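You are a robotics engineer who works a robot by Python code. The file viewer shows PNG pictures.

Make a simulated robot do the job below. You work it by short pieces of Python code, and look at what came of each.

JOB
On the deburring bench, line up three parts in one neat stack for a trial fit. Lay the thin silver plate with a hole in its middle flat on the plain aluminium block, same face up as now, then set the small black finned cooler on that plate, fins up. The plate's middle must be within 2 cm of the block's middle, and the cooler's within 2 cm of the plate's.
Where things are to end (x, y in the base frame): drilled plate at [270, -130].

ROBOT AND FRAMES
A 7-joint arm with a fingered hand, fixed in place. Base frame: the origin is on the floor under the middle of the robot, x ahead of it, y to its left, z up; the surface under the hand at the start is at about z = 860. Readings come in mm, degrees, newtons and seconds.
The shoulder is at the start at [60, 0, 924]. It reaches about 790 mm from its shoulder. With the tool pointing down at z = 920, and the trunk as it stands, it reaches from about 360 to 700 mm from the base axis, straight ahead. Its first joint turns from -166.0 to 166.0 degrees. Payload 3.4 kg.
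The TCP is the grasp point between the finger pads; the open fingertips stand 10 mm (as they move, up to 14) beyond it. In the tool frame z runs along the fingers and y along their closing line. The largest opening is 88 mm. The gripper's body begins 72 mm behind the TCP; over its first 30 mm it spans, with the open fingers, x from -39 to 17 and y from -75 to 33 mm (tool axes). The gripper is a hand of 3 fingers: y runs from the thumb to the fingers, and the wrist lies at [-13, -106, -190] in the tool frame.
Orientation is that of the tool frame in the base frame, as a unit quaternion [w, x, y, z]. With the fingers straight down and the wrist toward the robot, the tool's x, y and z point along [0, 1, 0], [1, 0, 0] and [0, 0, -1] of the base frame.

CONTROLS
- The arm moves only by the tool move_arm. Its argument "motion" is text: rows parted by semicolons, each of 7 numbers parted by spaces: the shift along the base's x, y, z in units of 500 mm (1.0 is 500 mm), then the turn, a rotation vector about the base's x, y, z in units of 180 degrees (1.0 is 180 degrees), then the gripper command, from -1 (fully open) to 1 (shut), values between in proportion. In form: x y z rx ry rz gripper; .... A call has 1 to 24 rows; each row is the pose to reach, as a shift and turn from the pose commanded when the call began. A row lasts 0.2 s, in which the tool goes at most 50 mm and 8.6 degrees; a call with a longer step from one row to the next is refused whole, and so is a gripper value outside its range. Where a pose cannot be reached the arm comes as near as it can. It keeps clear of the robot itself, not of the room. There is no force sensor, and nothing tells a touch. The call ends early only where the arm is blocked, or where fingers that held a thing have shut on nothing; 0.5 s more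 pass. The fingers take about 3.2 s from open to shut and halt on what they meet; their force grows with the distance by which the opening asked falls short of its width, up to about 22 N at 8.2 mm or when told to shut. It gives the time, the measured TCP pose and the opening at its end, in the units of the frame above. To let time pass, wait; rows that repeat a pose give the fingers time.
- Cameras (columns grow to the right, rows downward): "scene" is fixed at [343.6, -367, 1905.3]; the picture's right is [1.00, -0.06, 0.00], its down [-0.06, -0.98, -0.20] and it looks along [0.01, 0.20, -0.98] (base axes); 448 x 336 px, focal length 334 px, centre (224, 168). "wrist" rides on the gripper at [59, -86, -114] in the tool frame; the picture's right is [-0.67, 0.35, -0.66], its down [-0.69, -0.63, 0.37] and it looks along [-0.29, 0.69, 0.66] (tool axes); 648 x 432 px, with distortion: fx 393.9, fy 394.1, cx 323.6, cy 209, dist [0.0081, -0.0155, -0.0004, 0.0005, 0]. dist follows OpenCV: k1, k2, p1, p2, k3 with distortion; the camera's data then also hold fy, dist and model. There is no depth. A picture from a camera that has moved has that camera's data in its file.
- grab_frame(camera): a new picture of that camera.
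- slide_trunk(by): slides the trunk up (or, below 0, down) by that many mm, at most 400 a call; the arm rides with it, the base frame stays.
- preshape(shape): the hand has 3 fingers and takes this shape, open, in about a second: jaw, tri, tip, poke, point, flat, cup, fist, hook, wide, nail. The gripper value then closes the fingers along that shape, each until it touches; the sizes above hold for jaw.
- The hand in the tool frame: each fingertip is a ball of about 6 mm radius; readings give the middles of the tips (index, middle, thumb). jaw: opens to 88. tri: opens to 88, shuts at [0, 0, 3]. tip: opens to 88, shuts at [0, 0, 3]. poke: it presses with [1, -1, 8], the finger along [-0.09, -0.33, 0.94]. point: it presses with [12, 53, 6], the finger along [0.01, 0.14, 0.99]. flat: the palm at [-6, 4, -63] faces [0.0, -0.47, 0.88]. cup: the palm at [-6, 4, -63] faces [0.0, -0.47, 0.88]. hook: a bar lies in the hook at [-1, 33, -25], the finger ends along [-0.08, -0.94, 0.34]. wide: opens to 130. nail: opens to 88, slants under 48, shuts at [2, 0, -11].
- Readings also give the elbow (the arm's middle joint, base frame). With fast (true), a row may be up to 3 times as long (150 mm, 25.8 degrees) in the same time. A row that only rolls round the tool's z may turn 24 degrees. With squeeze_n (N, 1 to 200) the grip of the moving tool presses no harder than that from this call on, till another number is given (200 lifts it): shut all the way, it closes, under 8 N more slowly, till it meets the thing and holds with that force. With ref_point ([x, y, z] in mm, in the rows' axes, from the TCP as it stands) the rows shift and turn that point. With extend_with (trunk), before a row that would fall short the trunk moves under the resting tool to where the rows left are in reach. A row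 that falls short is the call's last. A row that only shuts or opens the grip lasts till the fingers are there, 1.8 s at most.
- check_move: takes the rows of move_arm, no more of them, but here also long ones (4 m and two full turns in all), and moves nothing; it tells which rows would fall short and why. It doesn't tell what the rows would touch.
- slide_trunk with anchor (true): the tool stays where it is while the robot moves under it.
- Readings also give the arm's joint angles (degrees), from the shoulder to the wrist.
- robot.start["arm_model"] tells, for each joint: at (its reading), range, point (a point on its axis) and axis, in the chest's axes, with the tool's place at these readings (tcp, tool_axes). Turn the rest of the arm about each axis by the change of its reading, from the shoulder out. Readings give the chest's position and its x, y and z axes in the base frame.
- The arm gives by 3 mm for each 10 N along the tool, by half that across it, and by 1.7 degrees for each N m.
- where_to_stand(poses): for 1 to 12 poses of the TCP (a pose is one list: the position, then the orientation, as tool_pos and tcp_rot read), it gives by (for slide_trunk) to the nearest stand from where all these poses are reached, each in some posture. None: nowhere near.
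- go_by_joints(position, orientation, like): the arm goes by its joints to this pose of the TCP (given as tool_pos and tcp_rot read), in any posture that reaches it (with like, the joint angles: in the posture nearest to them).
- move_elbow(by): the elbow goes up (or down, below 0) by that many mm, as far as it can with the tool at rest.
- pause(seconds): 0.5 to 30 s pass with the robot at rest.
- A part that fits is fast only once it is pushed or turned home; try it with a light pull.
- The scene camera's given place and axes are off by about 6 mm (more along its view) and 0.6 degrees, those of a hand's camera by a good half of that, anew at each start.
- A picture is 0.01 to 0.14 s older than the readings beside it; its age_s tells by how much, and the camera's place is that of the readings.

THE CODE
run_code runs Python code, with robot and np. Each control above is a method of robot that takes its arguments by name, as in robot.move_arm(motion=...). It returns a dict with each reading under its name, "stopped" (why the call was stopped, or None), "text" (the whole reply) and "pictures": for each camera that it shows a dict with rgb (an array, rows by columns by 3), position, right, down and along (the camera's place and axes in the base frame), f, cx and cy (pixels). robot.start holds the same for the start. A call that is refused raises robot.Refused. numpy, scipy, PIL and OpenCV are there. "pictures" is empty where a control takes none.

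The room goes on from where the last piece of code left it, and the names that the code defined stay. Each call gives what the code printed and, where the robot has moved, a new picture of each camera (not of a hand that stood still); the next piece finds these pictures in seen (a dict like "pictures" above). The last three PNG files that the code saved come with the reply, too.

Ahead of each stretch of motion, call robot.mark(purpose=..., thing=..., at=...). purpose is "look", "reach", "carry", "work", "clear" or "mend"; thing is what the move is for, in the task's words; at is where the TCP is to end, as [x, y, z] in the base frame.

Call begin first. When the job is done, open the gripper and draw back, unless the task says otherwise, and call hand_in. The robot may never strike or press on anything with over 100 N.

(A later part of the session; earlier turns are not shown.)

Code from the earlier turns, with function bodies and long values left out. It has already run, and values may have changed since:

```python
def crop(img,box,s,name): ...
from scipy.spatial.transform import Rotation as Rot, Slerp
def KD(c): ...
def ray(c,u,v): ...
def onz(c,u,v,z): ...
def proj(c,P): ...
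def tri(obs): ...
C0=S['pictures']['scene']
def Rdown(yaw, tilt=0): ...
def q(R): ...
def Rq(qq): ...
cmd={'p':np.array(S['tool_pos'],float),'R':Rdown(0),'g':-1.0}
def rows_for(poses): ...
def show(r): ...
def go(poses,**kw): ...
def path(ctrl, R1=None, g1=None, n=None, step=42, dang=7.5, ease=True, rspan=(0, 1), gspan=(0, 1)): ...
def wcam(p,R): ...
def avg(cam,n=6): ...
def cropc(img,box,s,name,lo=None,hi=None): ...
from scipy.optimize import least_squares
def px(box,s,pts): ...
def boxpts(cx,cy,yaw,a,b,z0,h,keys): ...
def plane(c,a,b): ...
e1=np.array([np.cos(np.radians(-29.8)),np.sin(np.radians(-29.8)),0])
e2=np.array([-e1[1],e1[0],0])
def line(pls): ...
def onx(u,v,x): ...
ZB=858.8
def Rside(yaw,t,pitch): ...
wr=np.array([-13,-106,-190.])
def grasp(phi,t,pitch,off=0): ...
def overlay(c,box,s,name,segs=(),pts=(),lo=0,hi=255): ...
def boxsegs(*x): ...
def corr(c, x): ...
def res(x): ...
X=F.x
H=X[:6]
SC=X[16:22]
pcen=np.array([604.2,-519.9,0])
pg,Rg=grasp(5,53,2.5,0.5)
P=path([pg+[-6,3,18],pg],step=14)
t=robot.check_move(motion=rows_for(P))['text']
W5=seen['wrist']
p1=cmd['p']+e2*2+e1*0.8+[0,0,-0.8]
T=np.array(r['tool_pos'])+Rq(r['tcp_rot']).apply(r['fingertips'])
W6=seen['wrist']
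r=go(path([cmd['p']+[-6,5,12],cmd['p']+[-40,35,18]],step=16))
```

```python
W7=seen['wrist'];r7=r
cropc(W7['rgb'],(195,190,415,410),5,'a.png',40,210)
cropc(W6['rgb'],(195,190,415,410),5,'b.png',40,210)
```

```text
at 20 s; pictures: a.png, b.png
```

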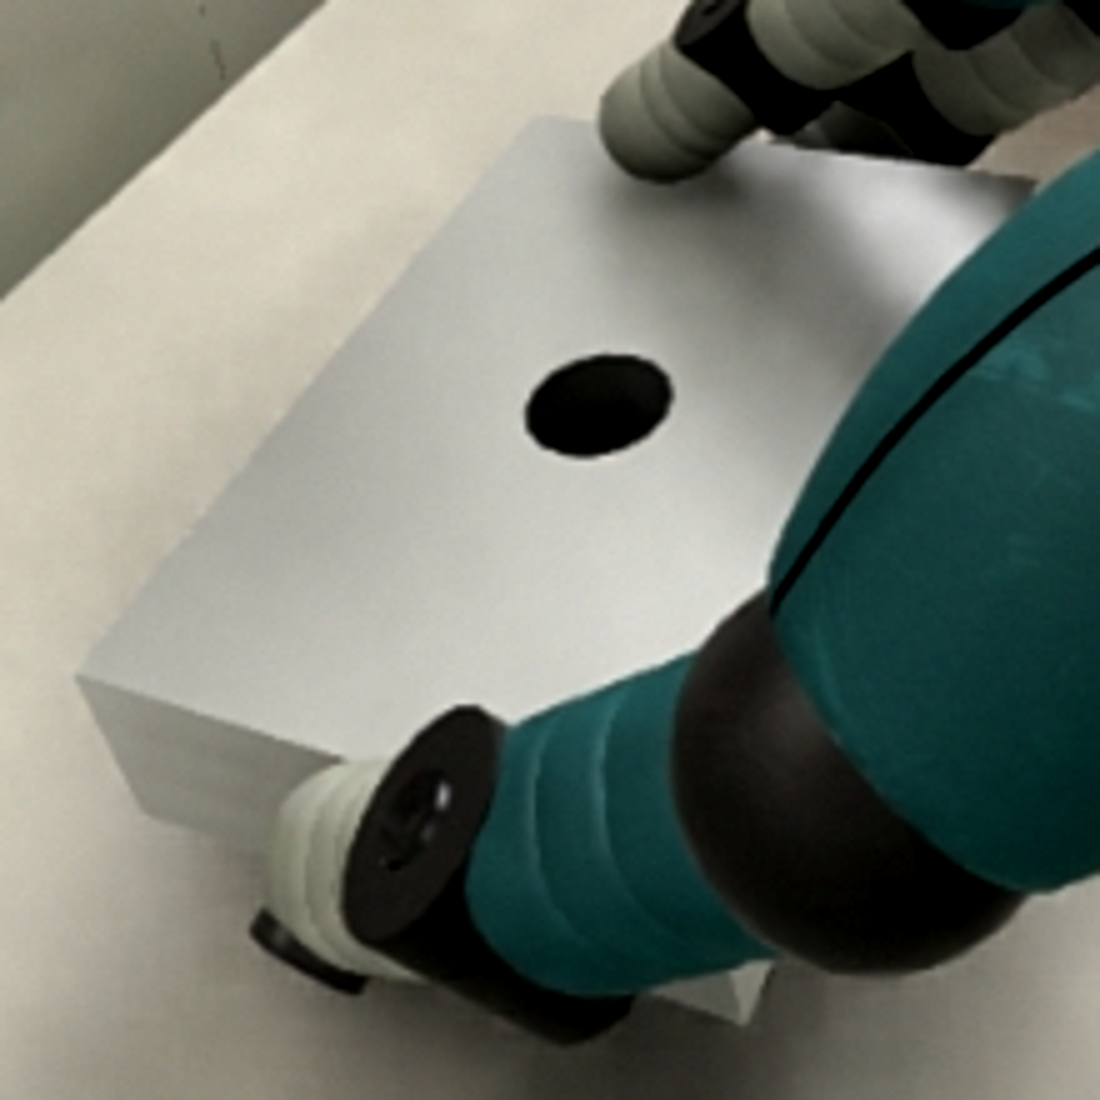

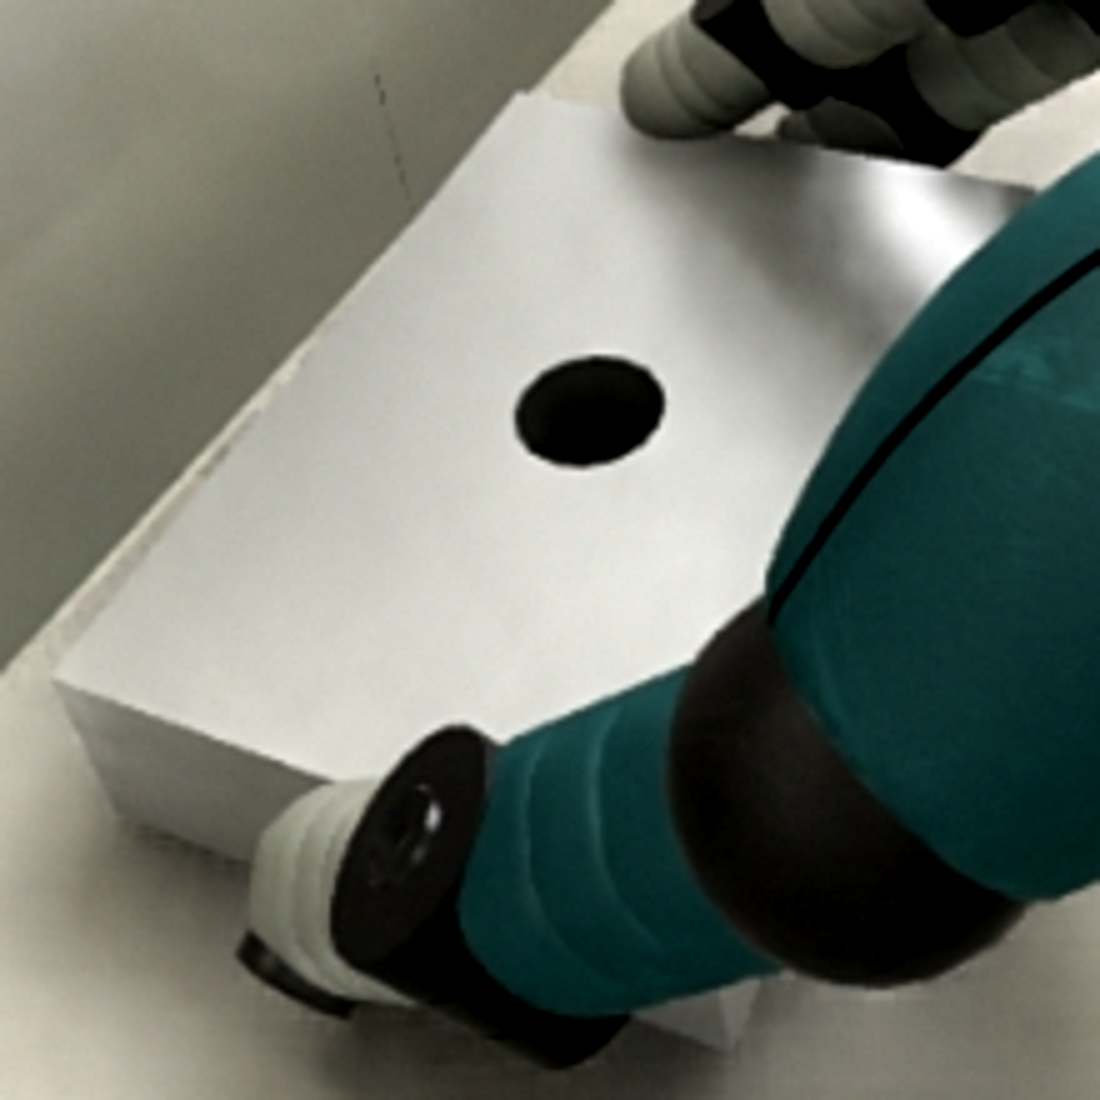

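```python
PS=np.array([50.4,70.6,15.9])
def fitplate(c,keys,uv,x0):
    L=np.array([[i/2,j/2,k-.5] for i,j,k in keys])*PS
    f=least_squares(lambda x:(proj(corr(c,H),x[:3]+Rot.from_euler('ZYX',x[3:],degrees=True).apply(L))-uv).ravel(),x0)
    print(f.x,'res',np.abs(f.fun).max());return f.x
kk=[(1,1,1),(-1,1,1),(0,0,1),(1,1,0),(1,-1,1)]
x6=fitplate(W6,kk,px((195,190),5,[(50,677),(733,1052),(590,411),(120,820),(518,91)]),[604,-520,867,-30,0,0])
x6=fitplate(W6,[(1,1,1),(-1,1,0),(0,0,1),(1,1,0),(1,-1,1)],px((195,190),5,[(50,677),(733,1052),(590,411),(120,820),(518,91)]),[604,-520,867,-30,0,0])
kk=[(1,1,1),(-1,1,0),(0,0,1),(1,1,0),(1,-1,1)]
x7=fitplate(W7,kk,px((195,190),5,[(75,675),(745,1026),(599,406),(147,815),(534,115)]),[564,-483,885,-30,0,0])
Rp=Rot.from_euler('ZYX',x7[3:],degrees=True);Rt=Rq(r7['tcp_rot'])
print('tips in plate',Rp.inv().apply(np.array(r7['tool_pos'])+Rt.apply(r7['fingertips'])-x7[:3]))
```

```text
[ 602.2 -517.3  868.6  -29.7   -8.1   -3.1] res 6.631369551609282
[ 602.6 -519.9  868.9  -29.3    0.9   -0.3] res 1.05394486685816
[ 563.5 -486.9  882.2  -29.4    4.2    1.3] res 0.3694636533657558
tips in plate [[  6.3 -32.7  14.4]
 [ -1.8 -37.9   1.5]
 [ -2.8  38.3   4.6]]
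at 20 s; pictures: none, as the robot has not moved
```

```python
Rrel=Rt.inv()*Rp; prel=Rt.inv().apply(x7[:3]-np.array(r7['tool_pos']))
Rpl=Rot.from_euler('ZYX',[108.5,0.5,0.3],degrees=True)*Rrel.inv()
ppl=np.array([273.3,-125.7,887.7+8])-Rpl.apply(prel)
print(ppl,np.degrees((Rpl*cmd['R'].inv()).as_rotvec()))
hov=ppl+[0,0,16]
P=path([[480,-385,945],[300,-160,975],hov],R1=Rpl,step=36,dang=7.5,rspan=(0,0.94))
t=robot.check_move(motion=rows_for(P[::2][:24]))['text'];print(len(P),t)
for p,R,g in P[::2]: print(p,p+R.apply(wr))
```

```text
[ 270.9 -129.2  904.8] [  1.9  -4.4 137.9]
26 every row is in reach
fingertips at the last pose, as now bent (base frame): [[305.0, -114.0, 932.0], [314.0, -120.0, 919.0], [242.0, -145.0, 923.0]]
[ 558.8 -476.8  894. ] [ 453.1 -314.   993.2]
[ 544.3 -459.7  902.1] [ 418.2 -312.1 1001.1]
[ 525.  -436.7  911.4] [ 375.1 -312.9 1010. ]
[ 501.7 -408.6  920.8] [ 329.2 -318.1 1018.6]
[ 475.3 -376.7  929.6] [ 286.1 -328.2 1026.3]
[ 446.9 -342.1  937.2] [ 250.9 -341.6 1032.5]
[ 417.4 -306.   943.3] [ 226.9 -355.4 1037. ]
[ 387.8 -269.8  947.5] [ 215.2 -366.  1039.4]
[ 359.1 -234.7  949.4] [ 214.4 -370.5 1039.6]
[ 332.2 -202.   948.6] [ 221.7 -367.4 1037.4]
[ 308.4 -173.1  944.7] [ 233.1 -357.9 1032.5]
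[ 288.7 -149.6  937.5] [ 245.5 -344.7 1024.5]
[ 275.  -133.7  926.7] [ 235.8 -329.7 1013.7]
at 20 s; pictures: scene, wrist
```

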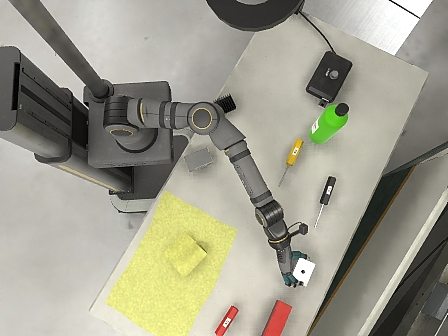

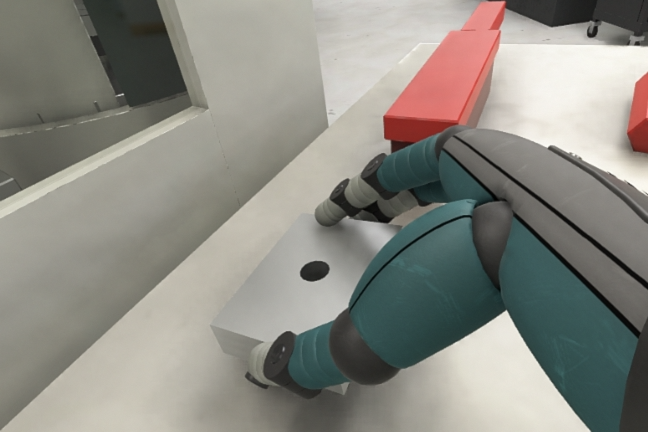

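```python
P=path([[480,-385,945],[300,-160,970],hov],R1=Rpl,n=24,rspan=(0,0.95))
t=robot.check_move(motion=rows_for(P))['text'];print(len(P),t)
if 'every row' in t:
    robot.mark(purpose='carry',thing='thin silver plate with a hole',at=[float(v) for v in ppl])
    r=go(P)
```

```text
24 every row is in reach
fingertips at the last pose, as now bent (base frame): [[301.0, -110.0, 926.0], [310.0, -116.0, 913.0], [238.0, -141.0, 917.0]]
{'stopped': None, 'time': 25.6, 'tool_pos': [269.7, -129.4, 920.9], 'tcp_rot': [-0.377, 0.473, 0.744, 0.285], 'finger_gap': 63.2, 'fingertips': [[4.8, 36.6, 3.5], [-9.2, 41.2, 3.7], [-0.3, -35.0, 3.1]], 'joint angles': [125.4, 93.3, 97.6, 114.5, -24.6, 84.9, -13.5], 'elbow': [-62.5, -230.5, 963.2], 'chest position': [-0.6, -0.1, 974.2]}
cmd [ 270.9 -129.2  920.8] err [-1.2 -0.2  0.1] rot err [-0.1 -0.1  0.2]
at 26 s; pictures: scene, wrist
```

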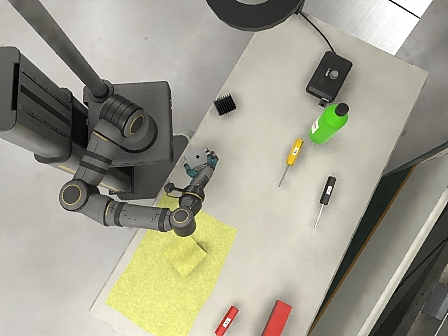

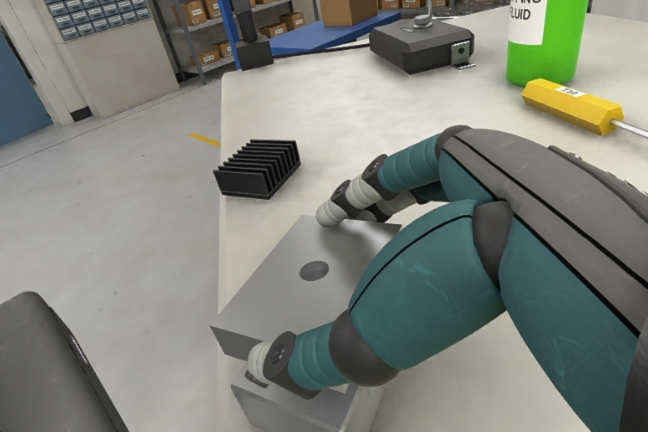

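```python
W8=seen['wrist'];C8=seen['scene'];r8=r
R8=Rq(r8['tcp_rot']);pc8=np.array(r8['tool_pos'])+R8.apply(prel);print(pc8,(R8*Rrel).as_euler('ZYX',degrees=True))
segp=[(pc8+(R8*Rrel).apply(a),pc8+(R8*Rrel).apply(b)) for a,b in boxsegs(0,0,0,PS[0],PS[1],-PS[2]/2,PS[2])]
overlay(corr(W8,H),(195,200,415,432),5,'a.png',segp+boxsegs(*X[22:27],ZB,X[27]),lo=30,hi=210)
cropc(W8['rgb'],(205,125,315,210),10,'b.png',0,130)
cropc(W8['rgb'],(215,340,395,432),7,'c.png',40,200)
```

```text
[ 272.1 -125.9  911.8] [108.7   0.6   0.2]
at 26 s; pictures: a.png, b.png, c.png
```

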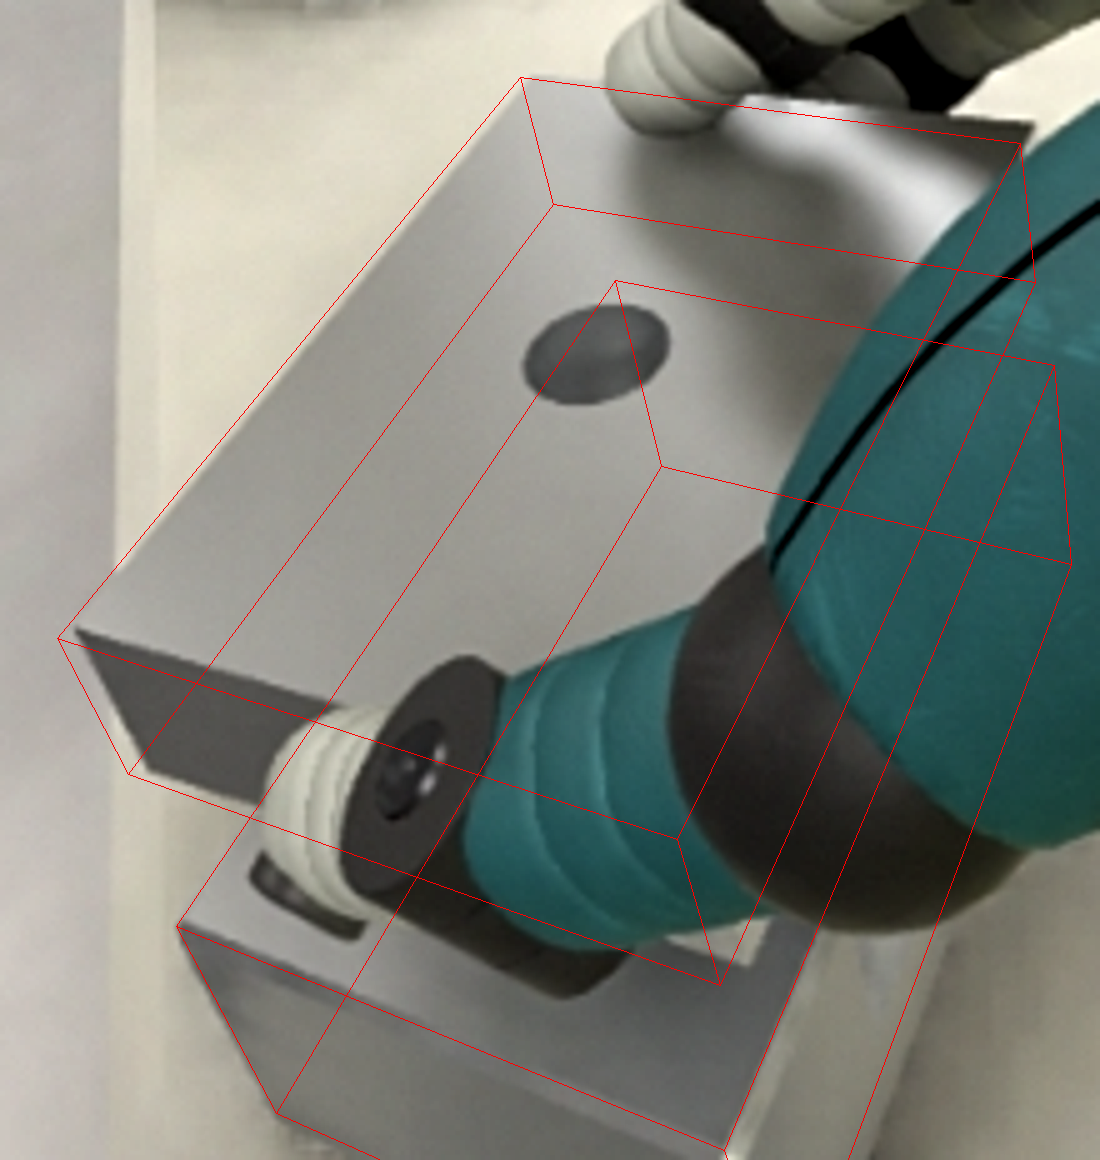

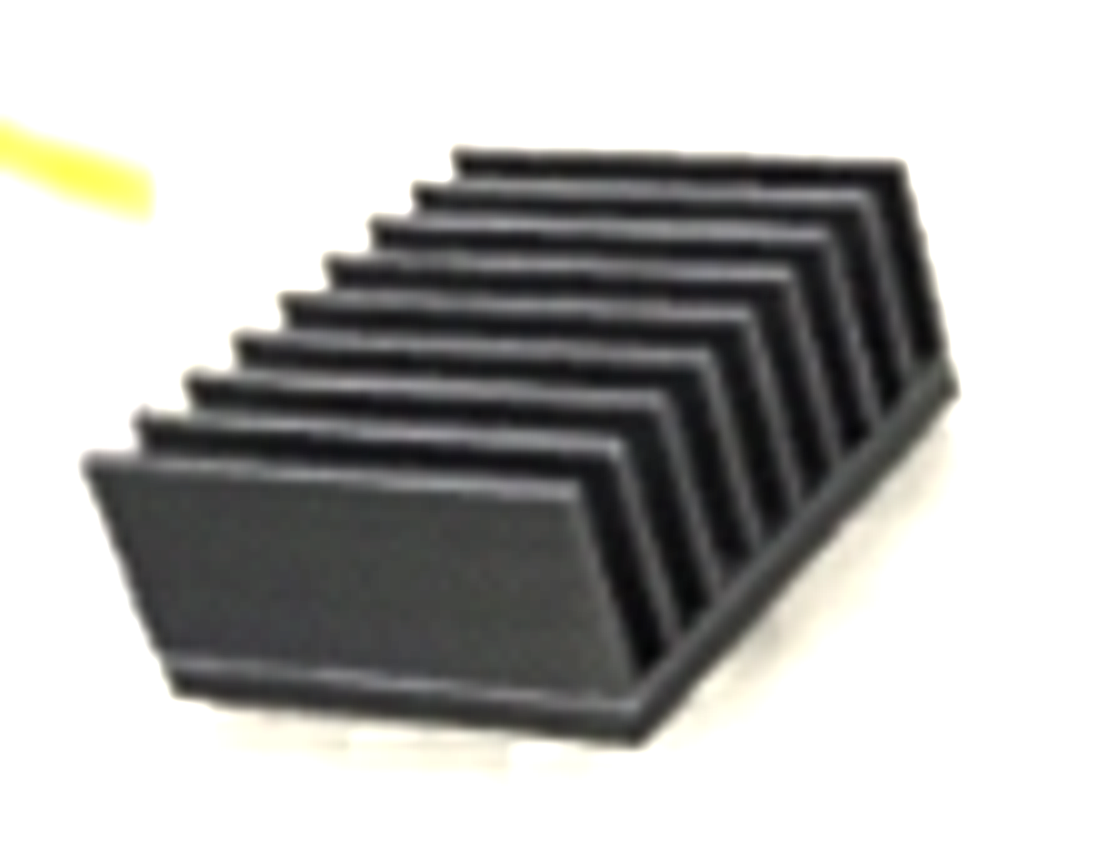

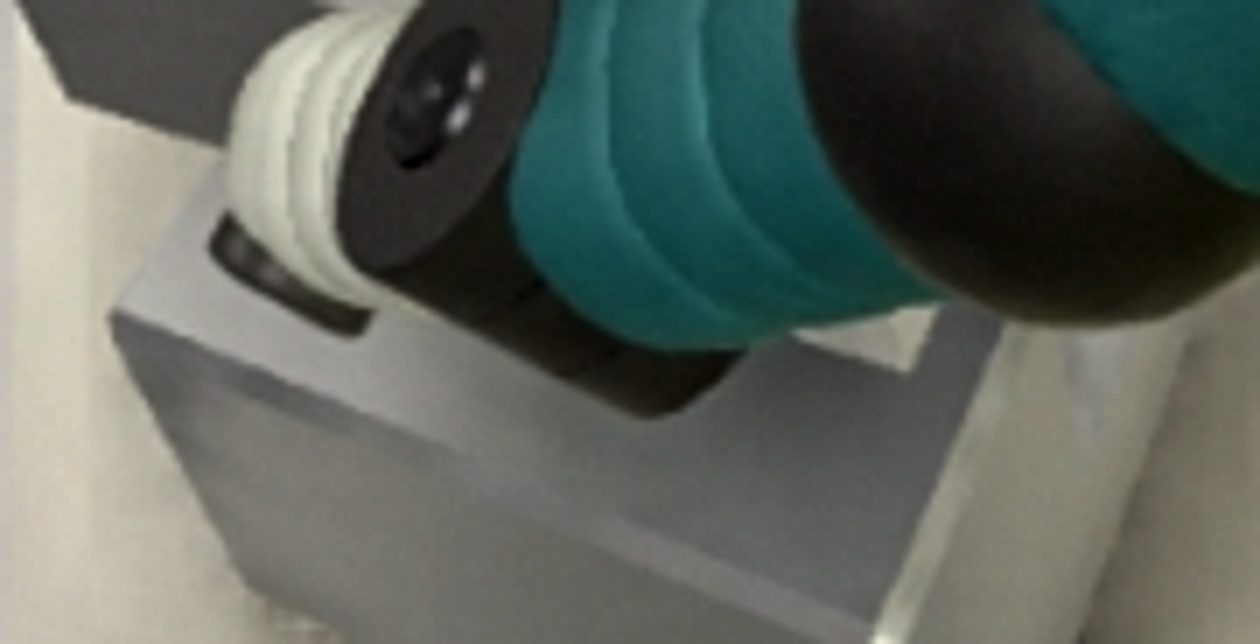

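```python
x8=fitplate(W8,kk+[(-1,-1,1)],px((195,200),5,[(73,627),(750,968),(597,355),(148,768),(526,76),(1035,122)]),[272,-126,912,108,0,0])
pset=ppl+[0.5,1.0,-1.2]
r=go(path([pset],step=6))
```

```text
[ 273.1 -127.3  913.2  109.5    1.8    1. ] res 0.6400337467923691
{'stopped': None, 'time': 26.8, 'tool_pos': [271.6, -128.5, 906.1], 'tcp_rot': [-0.377, 0.472, 0.743, 0.287], 'finger_gap': 63.2, 'fingertips': [[4.8, 36.6, 3.5], [-9.2, 41.2, 3.7], [-0.3, -35.0, 3.1]], 'joint angles': [125.6, 94.2, 95.2, 114.7, -26.2, 84.1, -15.2], 'elbow': [-63.0, -231.4, 959.6], 'chest position': [-0.7, -0.2, 974.3]}
cmd [ 271.4 -128.2  903.6] err [ 0.2 -0.3  2.5] rot err [ 0.1 -0.2  0.2]
at 27 s; pictures: scene, wrist
```

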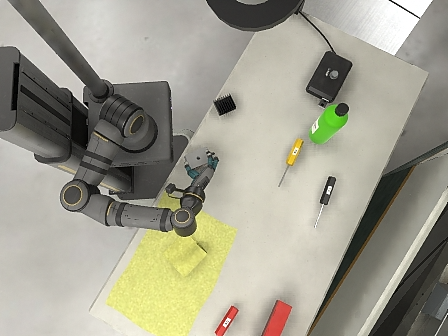

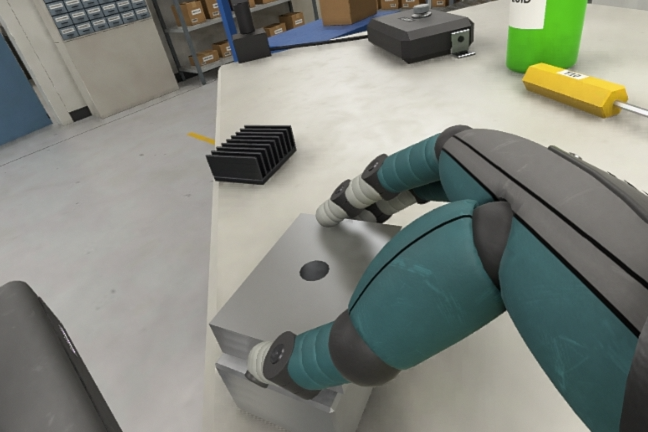

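```python
W9=seen['wrist']
kc=[(-1,1,1),(-1,-1,1),(1,-1,1),(1,1,1),(-1,1,0),(-1,-1,0),(1,-1,0)]
uvc=px((205,125),10,[(80,458),(578,490),(908,158),(455,145),(175,697),(642,750),(960,392)])
fc=least_squares(lambda x:(proj(corr(W8,H),boxpts(*x[:5],ZB,x[5],kc))-uvc).ravel(),[370,52,21,60,50,25]);print(fc.x,fc.fun)
XC=fc.x
overlay(corr(C0,SC),(200,80,250,130),18,'a.png',boxsegs(*XC[:5],ZB,XC[5]))
Rc=Rdown(XC[2]);pcg=np.array([XC[0],XC[1],ZB+16])
hc=pcg+[-8,-14,62]
seq=[(cmd['p']+[0,0,40],cmd['R'],-1),([320,-50,970],Rside(22,25,0),-1),(hc,Rc,-1),(pcg,Rc,-1),(pcg+[0,0,60],Rc,-1),([273,-126,950],Rdown(19),-1),([273,-126,920],Rdown(19),-1),([273,-126,1010],Rdown(19),-1)]
print(robot.check_move(motion=rows_for(seq))['text'])
print(proj(wcam(hc,Rc),boxpts(*XC[:5],ZB,XC[5],kc)))
```

```text
[370.6  59.   20.8  60.1  50.1  24.5] [ 0.2  0.1 -0.7  0.1 -0.1 -0.1 -0.   0.1 -0.2  0.2  0.6 -0.5  0.3  0.2]
every row is in reach
fingertips at the last pose, as now bent (base frame): [[305.0, -110.0, 1006.0], [314.0, -122.0, 1006.0], [240.0, -138.0, 1007.0]]
[[154.9 293.3]
 [242.6 362.5]
 [295.4 265.6]
 [229.1 203.7]
 [134.9 305.3]
 [216.8 367.9]
 [270.5 276.7]]
at 27 s; pictures: scene, wrist, a.png
```

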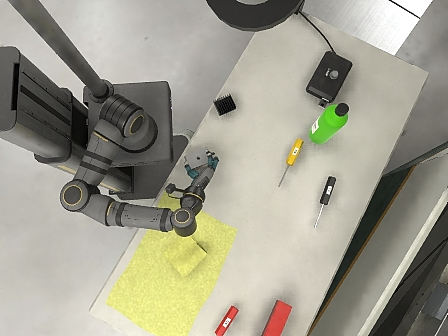

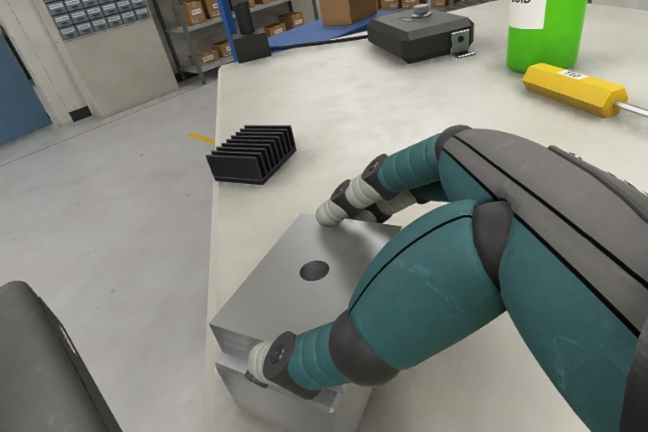

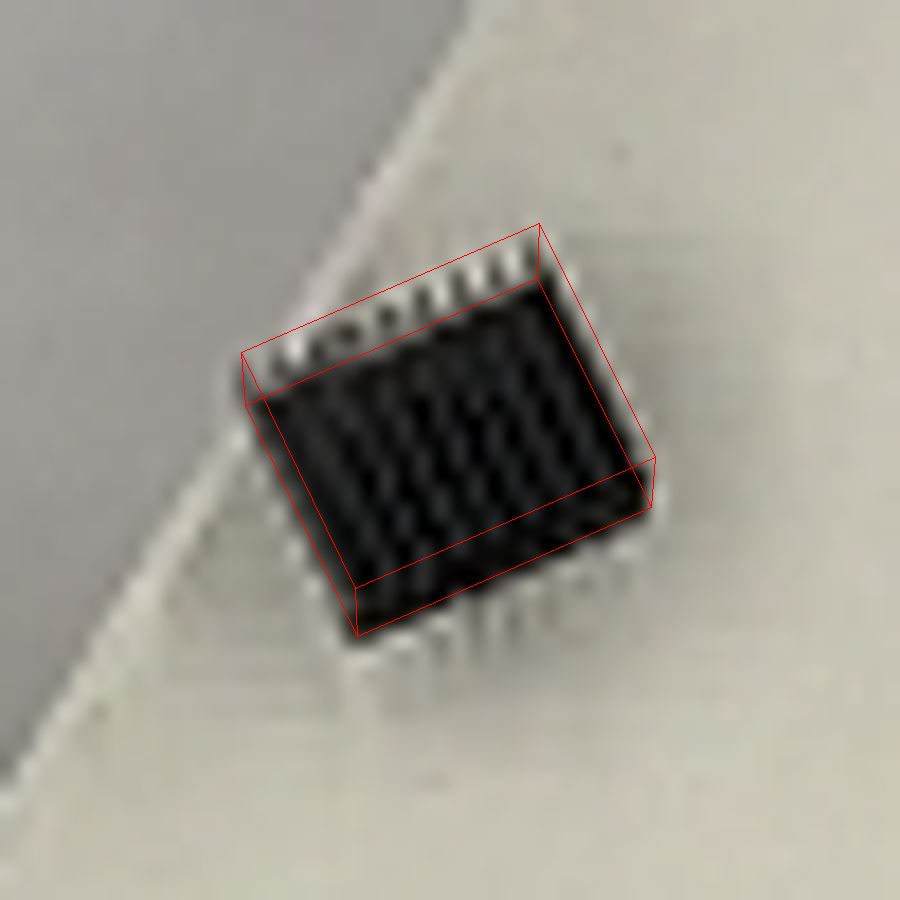

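```python
p1=cmd['p']+[0,0,2.3]
robot.mark(purpose='clear',thing='thin silver plate with a hole',at=[float(v) for v in p1])
r=go([(p1,cmd['R'],1),(p1,cmd['R'],-1)])
if r['finger_gap']>78 and r['stopped'] is None:
    pcg=np.array([370.5,57.5,ZB+16]);hc=pcg+[-4,-8,52]
    P=path([p1+[0,-5,85],[340,0,975],hc],R1=Rc,step=34,rspan=(0.1,0.95))
    for p,R,g in P: print(p,(p+R.apply([[-9,50,3],[-24,30,-70],[-39,-20,-72]]))[:,2])
    t=robot.check_move(motion=rows_for(P))['text'];print(len(P),t)
    if 'every row' in t:
        robot.mark(purpose='reach',thing='small black finned cooler',at=[float(v) for v in pcg])
        r=go(P)
```

```text
{'stopped': None, 'time': 28.2, 'tool_pos': [271.1, -127.7, 906.1], 'tcp_rot': [-0.378, 0.473, 0.743, 0.285], 'finger_gap': 86.9, 'fingertips': [[5.1, 48.8, 2.4], [-8.6, 48.4, 3.9], [0.1, -49.6, 0.7]], 'joint angles': [125.5, 94.0, 95.4, 114.8, -26.1, 84.0, -15.0], 'elbow': [-63.8, -229.7, 960.0], 'chest position': [-0.7, -0.1, 974.2]}
cmd [ 271.4 -128.2  905.9] err [-0.3  0.5  0.2] rot err [-0.   0.   0.2]
[ 271.8 -128.1  916.9] [911.1 937.5 922.9]
[ 274.2 -124.4  932.3] [926.5 953.9 939.4]
[ 280.3 -113.7  948.2] [942.2 976.2 963.1]
[289.8 -96.  959.5] [953.6 994.8 983.4]
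[301.4 -74.3 965.2] [ 959.4 1007.8  998.4]
[313.6 -51.  966.2] [ 960.6 1015.8 1008.5]
[325.8 -27.9 963.4] [ 958.3 1019.4 1014.3]
[337.2  -6.  957.9] [ 953.3 1019.1 1016.2]
[347.4  13.4 950.4] [ 946.4 1015.7 1014.8]
[356.   29.6 941.9] [ 938.5 1010.1 1010.9]
[362.4  41.8 933.5] [ 930.5 1003.5 1005.5]
[366.5  49.5 926.8] [923.8 996.8 998.8]
12 every row is in reach
fingertips at the last pose, as now bent (base frame): [[410.0, 71.0, 925.0], [415.0, 58.0, 923.0], [319.0, 31.0, 926.0]]
{'stopped': None, 'time': 31.2, 'tool_pos': [366.9, 49.1, 926.7], 'tcp_rot': [0.0, 0.568, 0.823, -0.001], 'finger_gap': 86.7, 'fingertips': [[5.1, 48.8, 2.4], [-8.6, 48.4, 3.9], [0.1, -49.6, 0.7]], 'joint angles': [115.1, 44.8, 130.4, 141.7, -47.8, 39.0, 22.7], 'elbow': [12.9, -163.5, 1174.1], 'chest position': [-0.5, 0.4, 974.6]}
cmd [366.5  49.5 926.8] err [ 0.4 -0.4 -0.1] rot err [-0.1  0.1 -0. ]
at 31 s; pictures: scene, wrist
```

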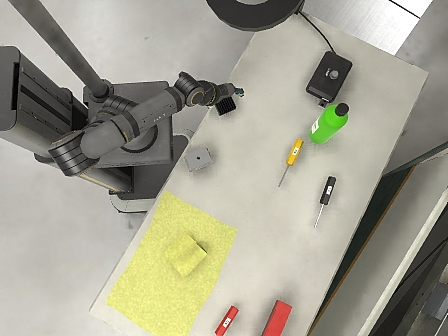

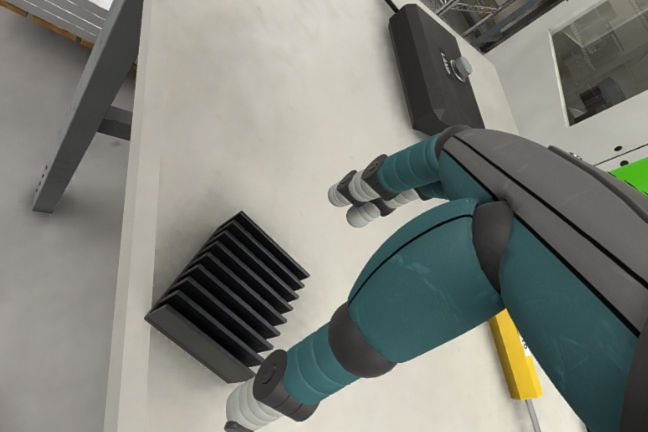

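```python
W10=seen['wrist'];C10=seen['scene']
overlay(corr(W10,H),(130,195,330,395),5,'a.png',boxsegs(370.5,57.5,*XC[2:5],ZB,XC[5]),hi=180)
overlay(corr(C10,SC),(175,135,225,185),18,'b.png',boxsegs(273.6,-125.2,18.5,70.6,50.4,888.5,16),[[273.6,-125.2,904.5]])
```

```text
at 31 s; pictures: a.png, b.png
```

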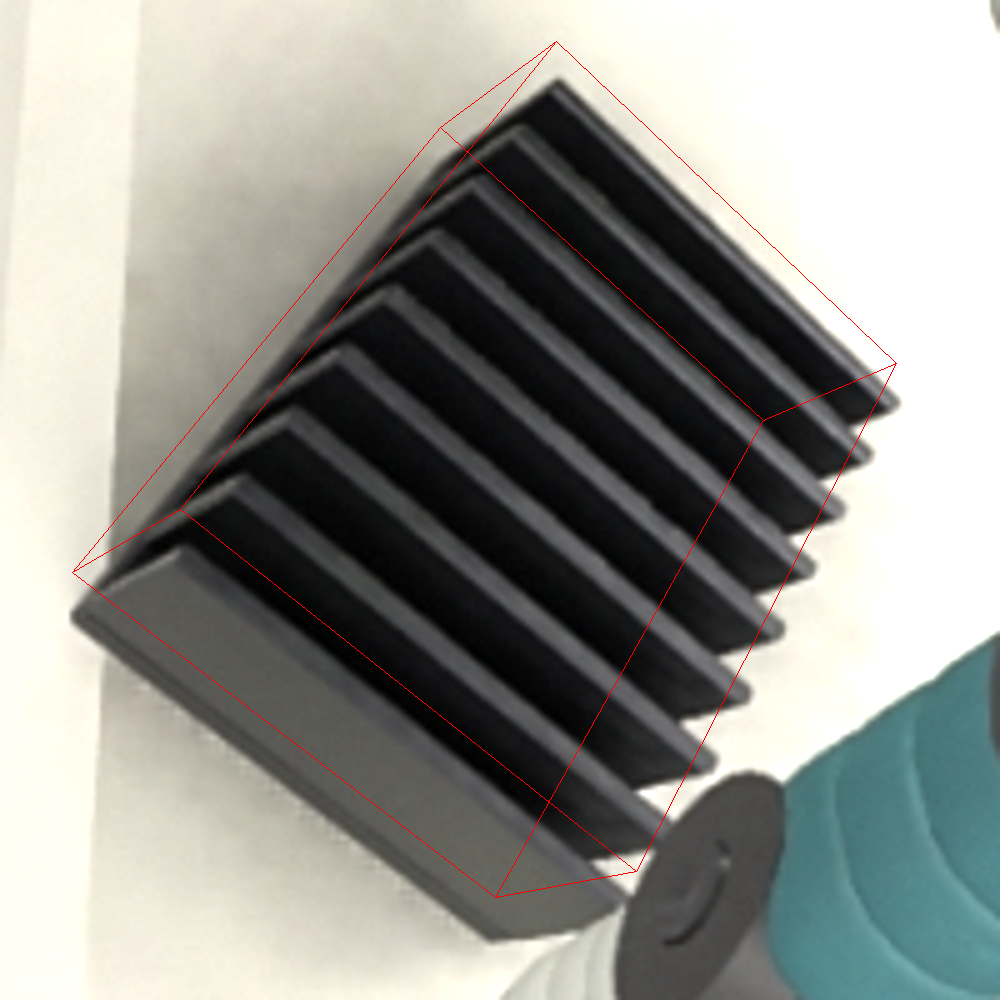

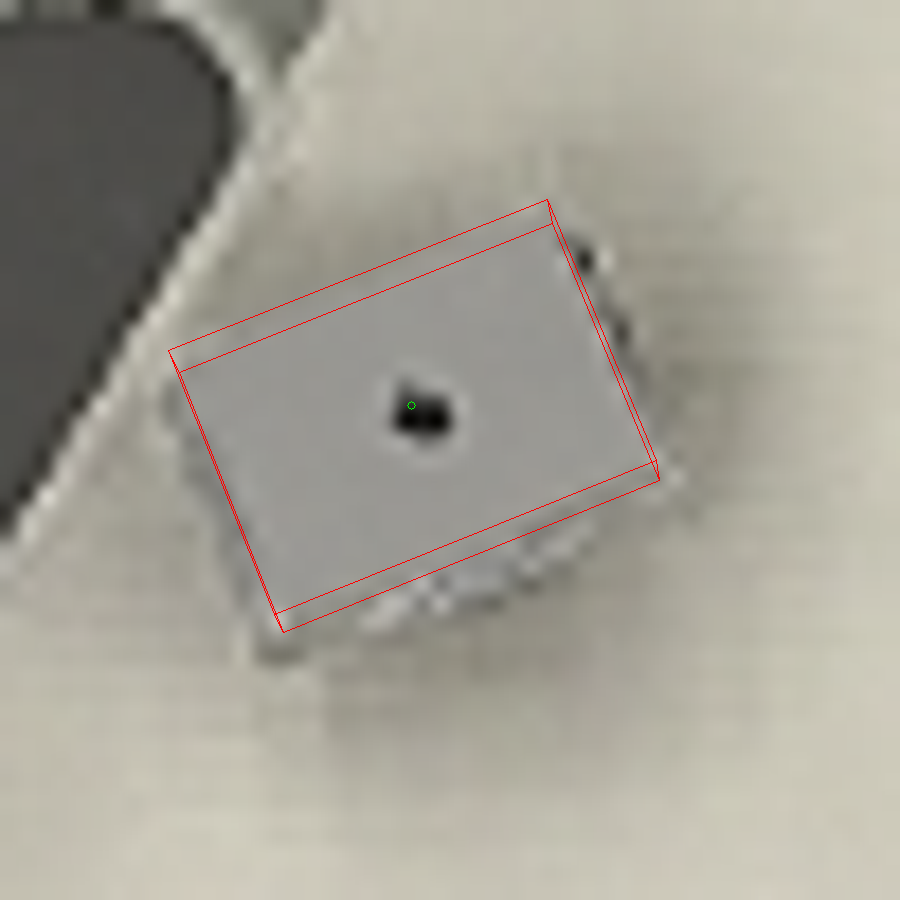

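```python
kc2=[(-1,1,1),(1,1,1),(1,-1,1),(-1,-1,1),(-1,1,0),(-1,-1,0)]
uvc2=px((130,195),5,[(178,547),(559,77),(902,403),(622,910),(70,617),(492,943)])
f2=least_squares(lambda x:(proj(corr(W10,H),boxpts(*x[:5],ZB,x[5],kc2))-uvc2).ravel(),XC);print(f2.x,f2.fun)
XC2=f2.x
assert np.linalg.norm(XC2[:2]-[370.5,57.5])<8
Rc=Rdown(XC2[2]);pcg=np.array([XC2[0],XC2[1],ZB+16])+Rc.apply([1,0.5,0])
robot.mark(purpose='reach',thing='small black finned cooler',at=[float(v) for v in pcg])
P=path([pcg+[0,0,30],pcg],R1=Rc,g1=-0.85,step=18)
t=robot.check_move(motion=rows_for(P))['text'];print(len(P),t)
if 'every row' in t:
    r=go(P+[(pcg,Rc,1)],squeeze_n=14)
```

```text
[368.4  54.4  20.   60.   49.7  24.2] [-0.1  0.9  0.5  0.3 -0.9 -0.4  1.2  1.3 -0.1 -1.5 -0.7 -0.9]
4 every row is in reach
fingertips at the last pose, as now bent (base frame): [[413.0, 76.0, 873.0], [417.0, 63.0, 871.0], [321.0, 38.0, 874.0]]
{'stopped': None, 'time': 36.8, 'tool_pos': [369.7, 54.8, 875.1], 'tcp_rot': [-0.001, 0.575, 0.818, -0.001], 'finger_gap': 58.2, 'fingertips': [[5.3, 26.8, 2.6], [-8.7, 29.4, 3.8], [-2.0, -39.5, 2.7]], 'joint angles': [114.6, 34.8, 124.2, 146.8, -53.4, 24.5, 29.5], 'elbow': [29.0, -133.7, 1198.4], 'chest position': [-0.4, 0.4, 974.6]}
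cmd [368.6  55.5 874.8] err [ 1.1 -0.7  0.3] rot err [-0.   0.2 -0.2]
at 37 s; pictures: scene, wrist
```

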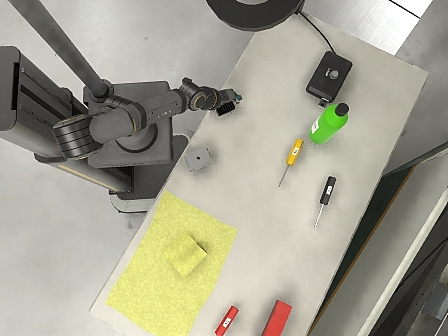

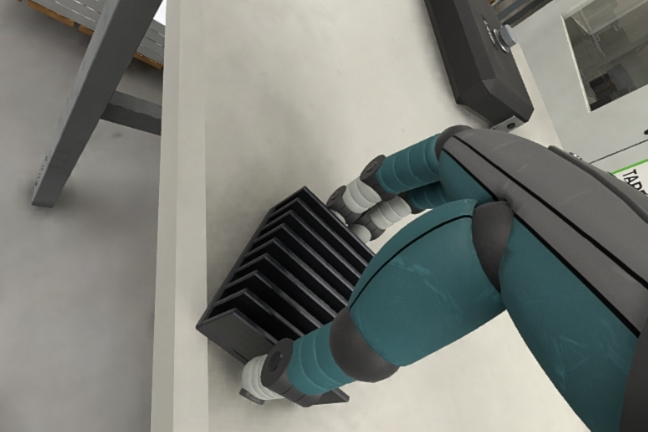

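```python
W11=seen['wrist'];r11=r
cropc(W11['rgb'],(185,175,385,415),4.5,'a.png',0,170)
```

```text
at 37 s; pictures: a.png
```

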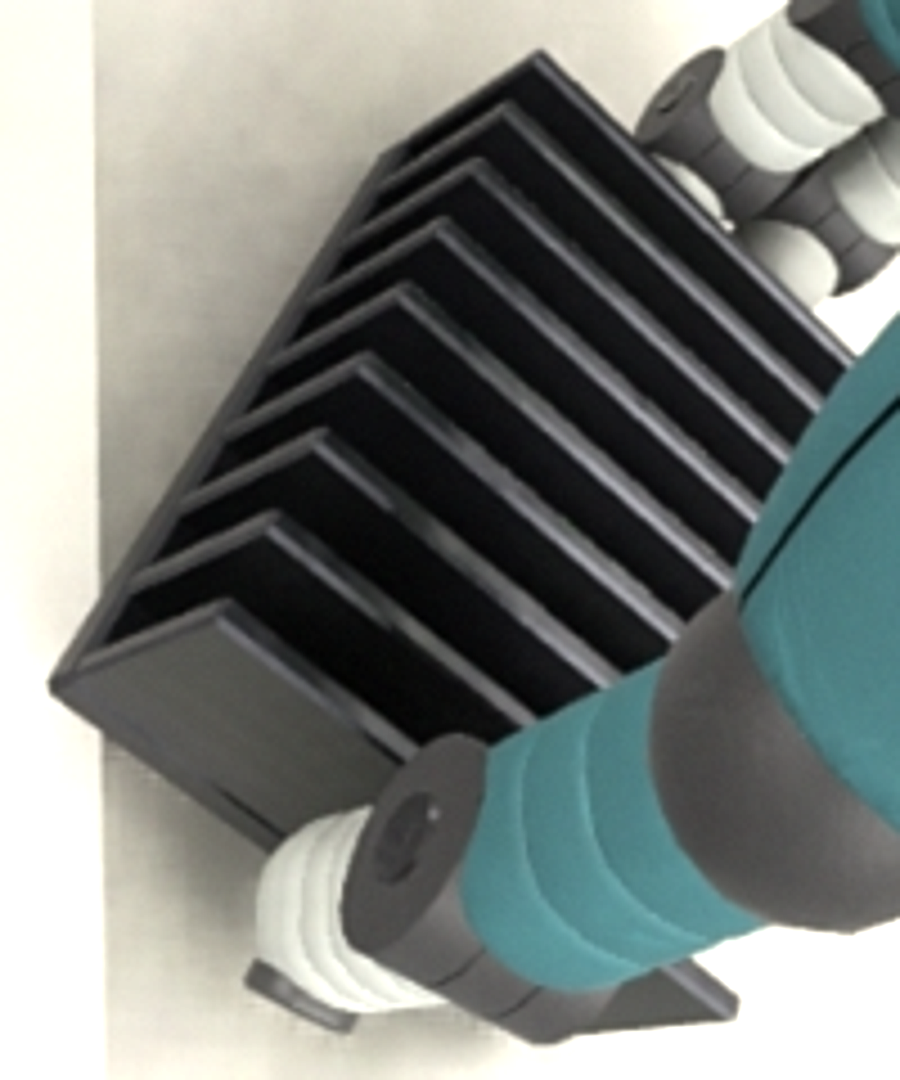

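```python
kc3=[(-1,1,1),(1,1,1),(-1,-1,1),(-1,1,0),(1,1,0)]
uvc3=px((185,175),4.5,[(213,606),(541,48),(738,1018),(48,690),(378,157)])
f3=least_squares(lambda x:(proj(corr(W11,H),boxpts(*x[:3],XC2[3],XC2[4],ZB,XC2[5],kc3))-uvc3).ravel(),XC2[:3]);print(f3.x,f3.fun)
R11=Rq(r11['tcp_rot']);crel=R11.inv().apply(np.r_[f3.x[:2],ZB]-r11['tool_pos']);print(crel)
dy=19.0-f3.x[2];Rf=Rot.from_euler('z',dy,degrees=True)*cmd['R']
pf=np.array([274.3,-126.3,904.5])-Rf.apply(crel);print(dy,pf)
assert abs(dy)<15
P=path([cmd['p']+[0,0,100],pf+[12,22,70],pf+[0,0,12]],R1=Rf,step=28)
t=robot.check_move(motion=rows_for(P))['text'];print(len(P),t)
if 'every row' in t:
    robot.mark(purpose='carry',thing='small black finned cooler',at=[float(v) for v in pf])
    r=go(P)
```

```text
[366.7  52.7  22.1] [ 0.2  3.2 -0.3  1.1 -3.2 -2.2  0.8 -1.3  1.7 -0.6]
[-1.  -3.4 16.3]
-3.0909869213545313 [ 277.3 -124.4  920.8]
12 every row is in reach
fingertips at the last pose, as now bent (base frame): [[301.0, -112.0, 930.0], [307.0, -125.0, 930.0], [239.0, -137.0, 930.0]]
{'stopped': None, 'time': 39.6, 'tool_pos': [276.1, -122.3, 932.5], 'tcp_rot': [0.001, 0.596, 0.803, 0.001], 'finger_gap': 58.6, 'fingertips': [[5.3, 26.8, 2.6], [-9.2, 27.6, 3.0], [-0.1, -40.1, 2.8]], 'joint angles': [141.1, 81.1, 125.2, 142.7, -50.2, 66.1, -9.2], 'elbow': [-118.7, -184.0, 1034.3], 'chest position': [-0.8, 0.1, 973.9]}
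cmd [ 277.3 -124.4  932.8] err [-1.2  2.1 -0.3] rot err [ 0.  -0.2 -0.1]
at 40 s; pictures: scene, wrist
```

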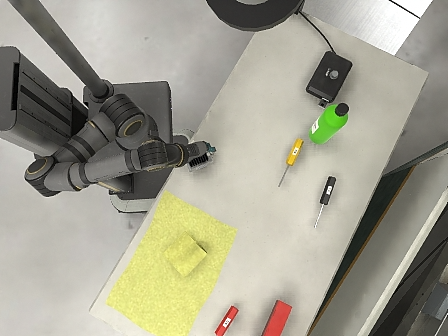

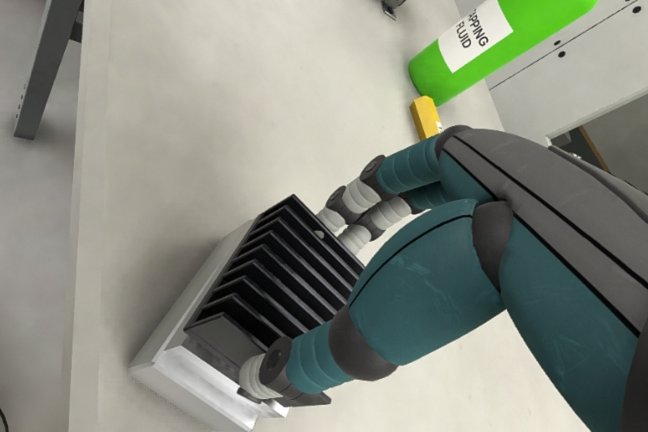

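```python
W12=seen['wrist'];r12=r
cropc(W12['rgb'],(120,180,380,432),4.5,'a.png',0,200)
overlay(corr(W12,H),(120,180,380,432),4.5,'b.png',boxsegs(274.3,-126.3,19,70.6,50.4,888.5,16)+boxsegs(*X[22:27],ZB,29.7),hi=230)
```

```text
at 40 s; pictures: a.png, b.png
```

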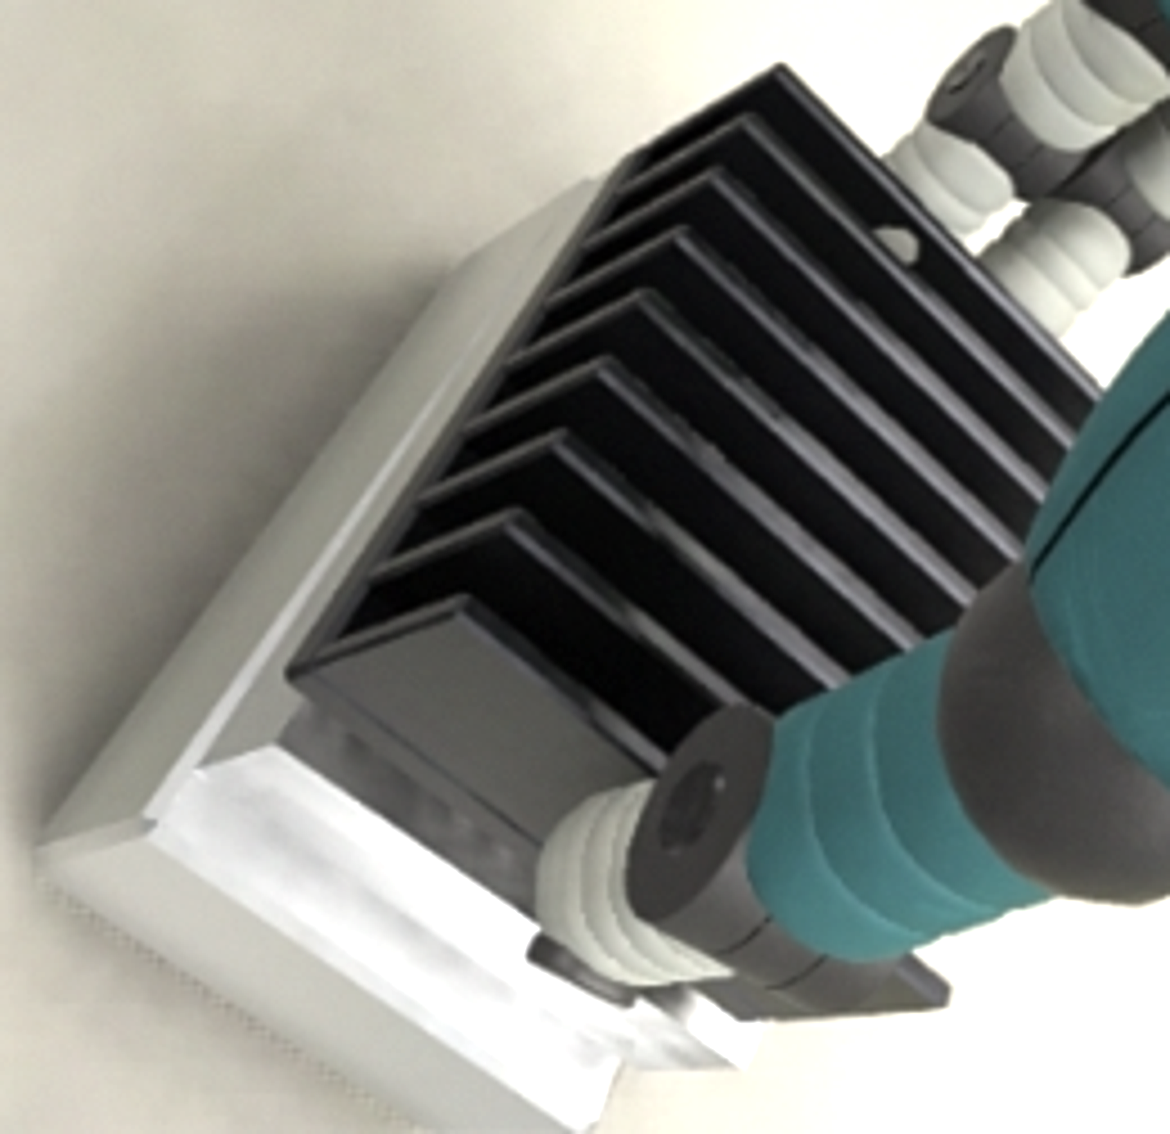

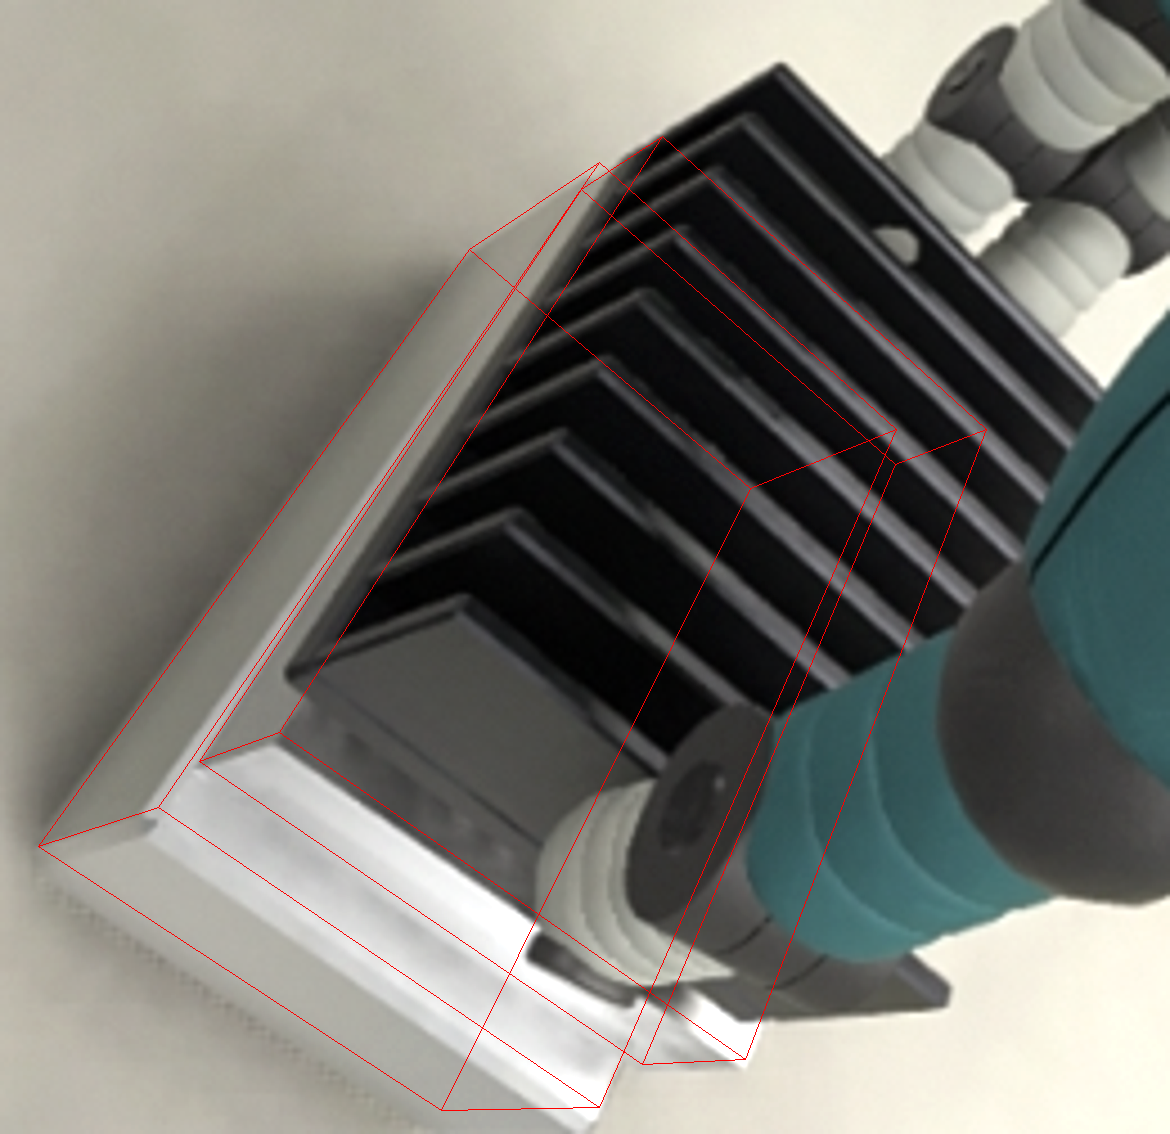

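```python
CS=np.array([XC2[3],XC2[4],XC2[5]])
def fitbox(c,size,keys,uv,x0):
    L=np.array([[i/2,j/2,k] for i,j,k in keys])*size
    f=least_squares(lambda x:(proj(corr(c,H),x[:3]+Rot.from_euler('ZYX',x[3:],degrees=True).apply(L))-uv).ravel(),x0)
    print(f.x,'res',np.abs(f.fun).max());return f.x
fin=0.975
k11=[(-fin,1,1),(fin,1,1),(-fin,-1,1),(-1,1,0),(1,1,0)]
fitbox(W11,CS+[.8,0,0],k11,uvc3,[367,53,859,20,0,0])
fitbox(W10,CS+[.8,0,0],[(i*(fin if k else 1),j,k) for i,j,k in kc2],uvc2,[367,53,859,20,0,0])
x12=fitbox(W12,CS+[.8,0,0],k11+[(-1,-1,0)],px((120,180),4.5,[(455,610),(782,61),(950,1005),(283,678),(624,157),(738,1021)]),[274,-125,912,19,0,0])
fp=least_squares(lambda x:(proj(corr(W12,H),boxpts(*x[:3],70.6,50.4,888.5,16,[(-1,1,1),(-1,-1,1),(-1,1,0)]))-px((120,180),4.5,[(273,745),(746,1069),(197,771)])).ravel(),[274,-126,19]);print(fp.x,fp.fun)
```

```text
[364.4  52.8 861.4  21.3   1.7  -0.4] res 1.694256968829734
[369.1  54.1 858.5  19.7  -0.9  -1.3] res 1.1382329930893036
[ 268.8 -123.9  909.5   18.6    1.5    2.3] res 1.0268252210448168
[ 273.6 -126.7   19.2] [ 0.6 -0.1 -0.3 -0.1 -0.4  0.3]
at 40 s; pictures: none, as the robot has not moved
```

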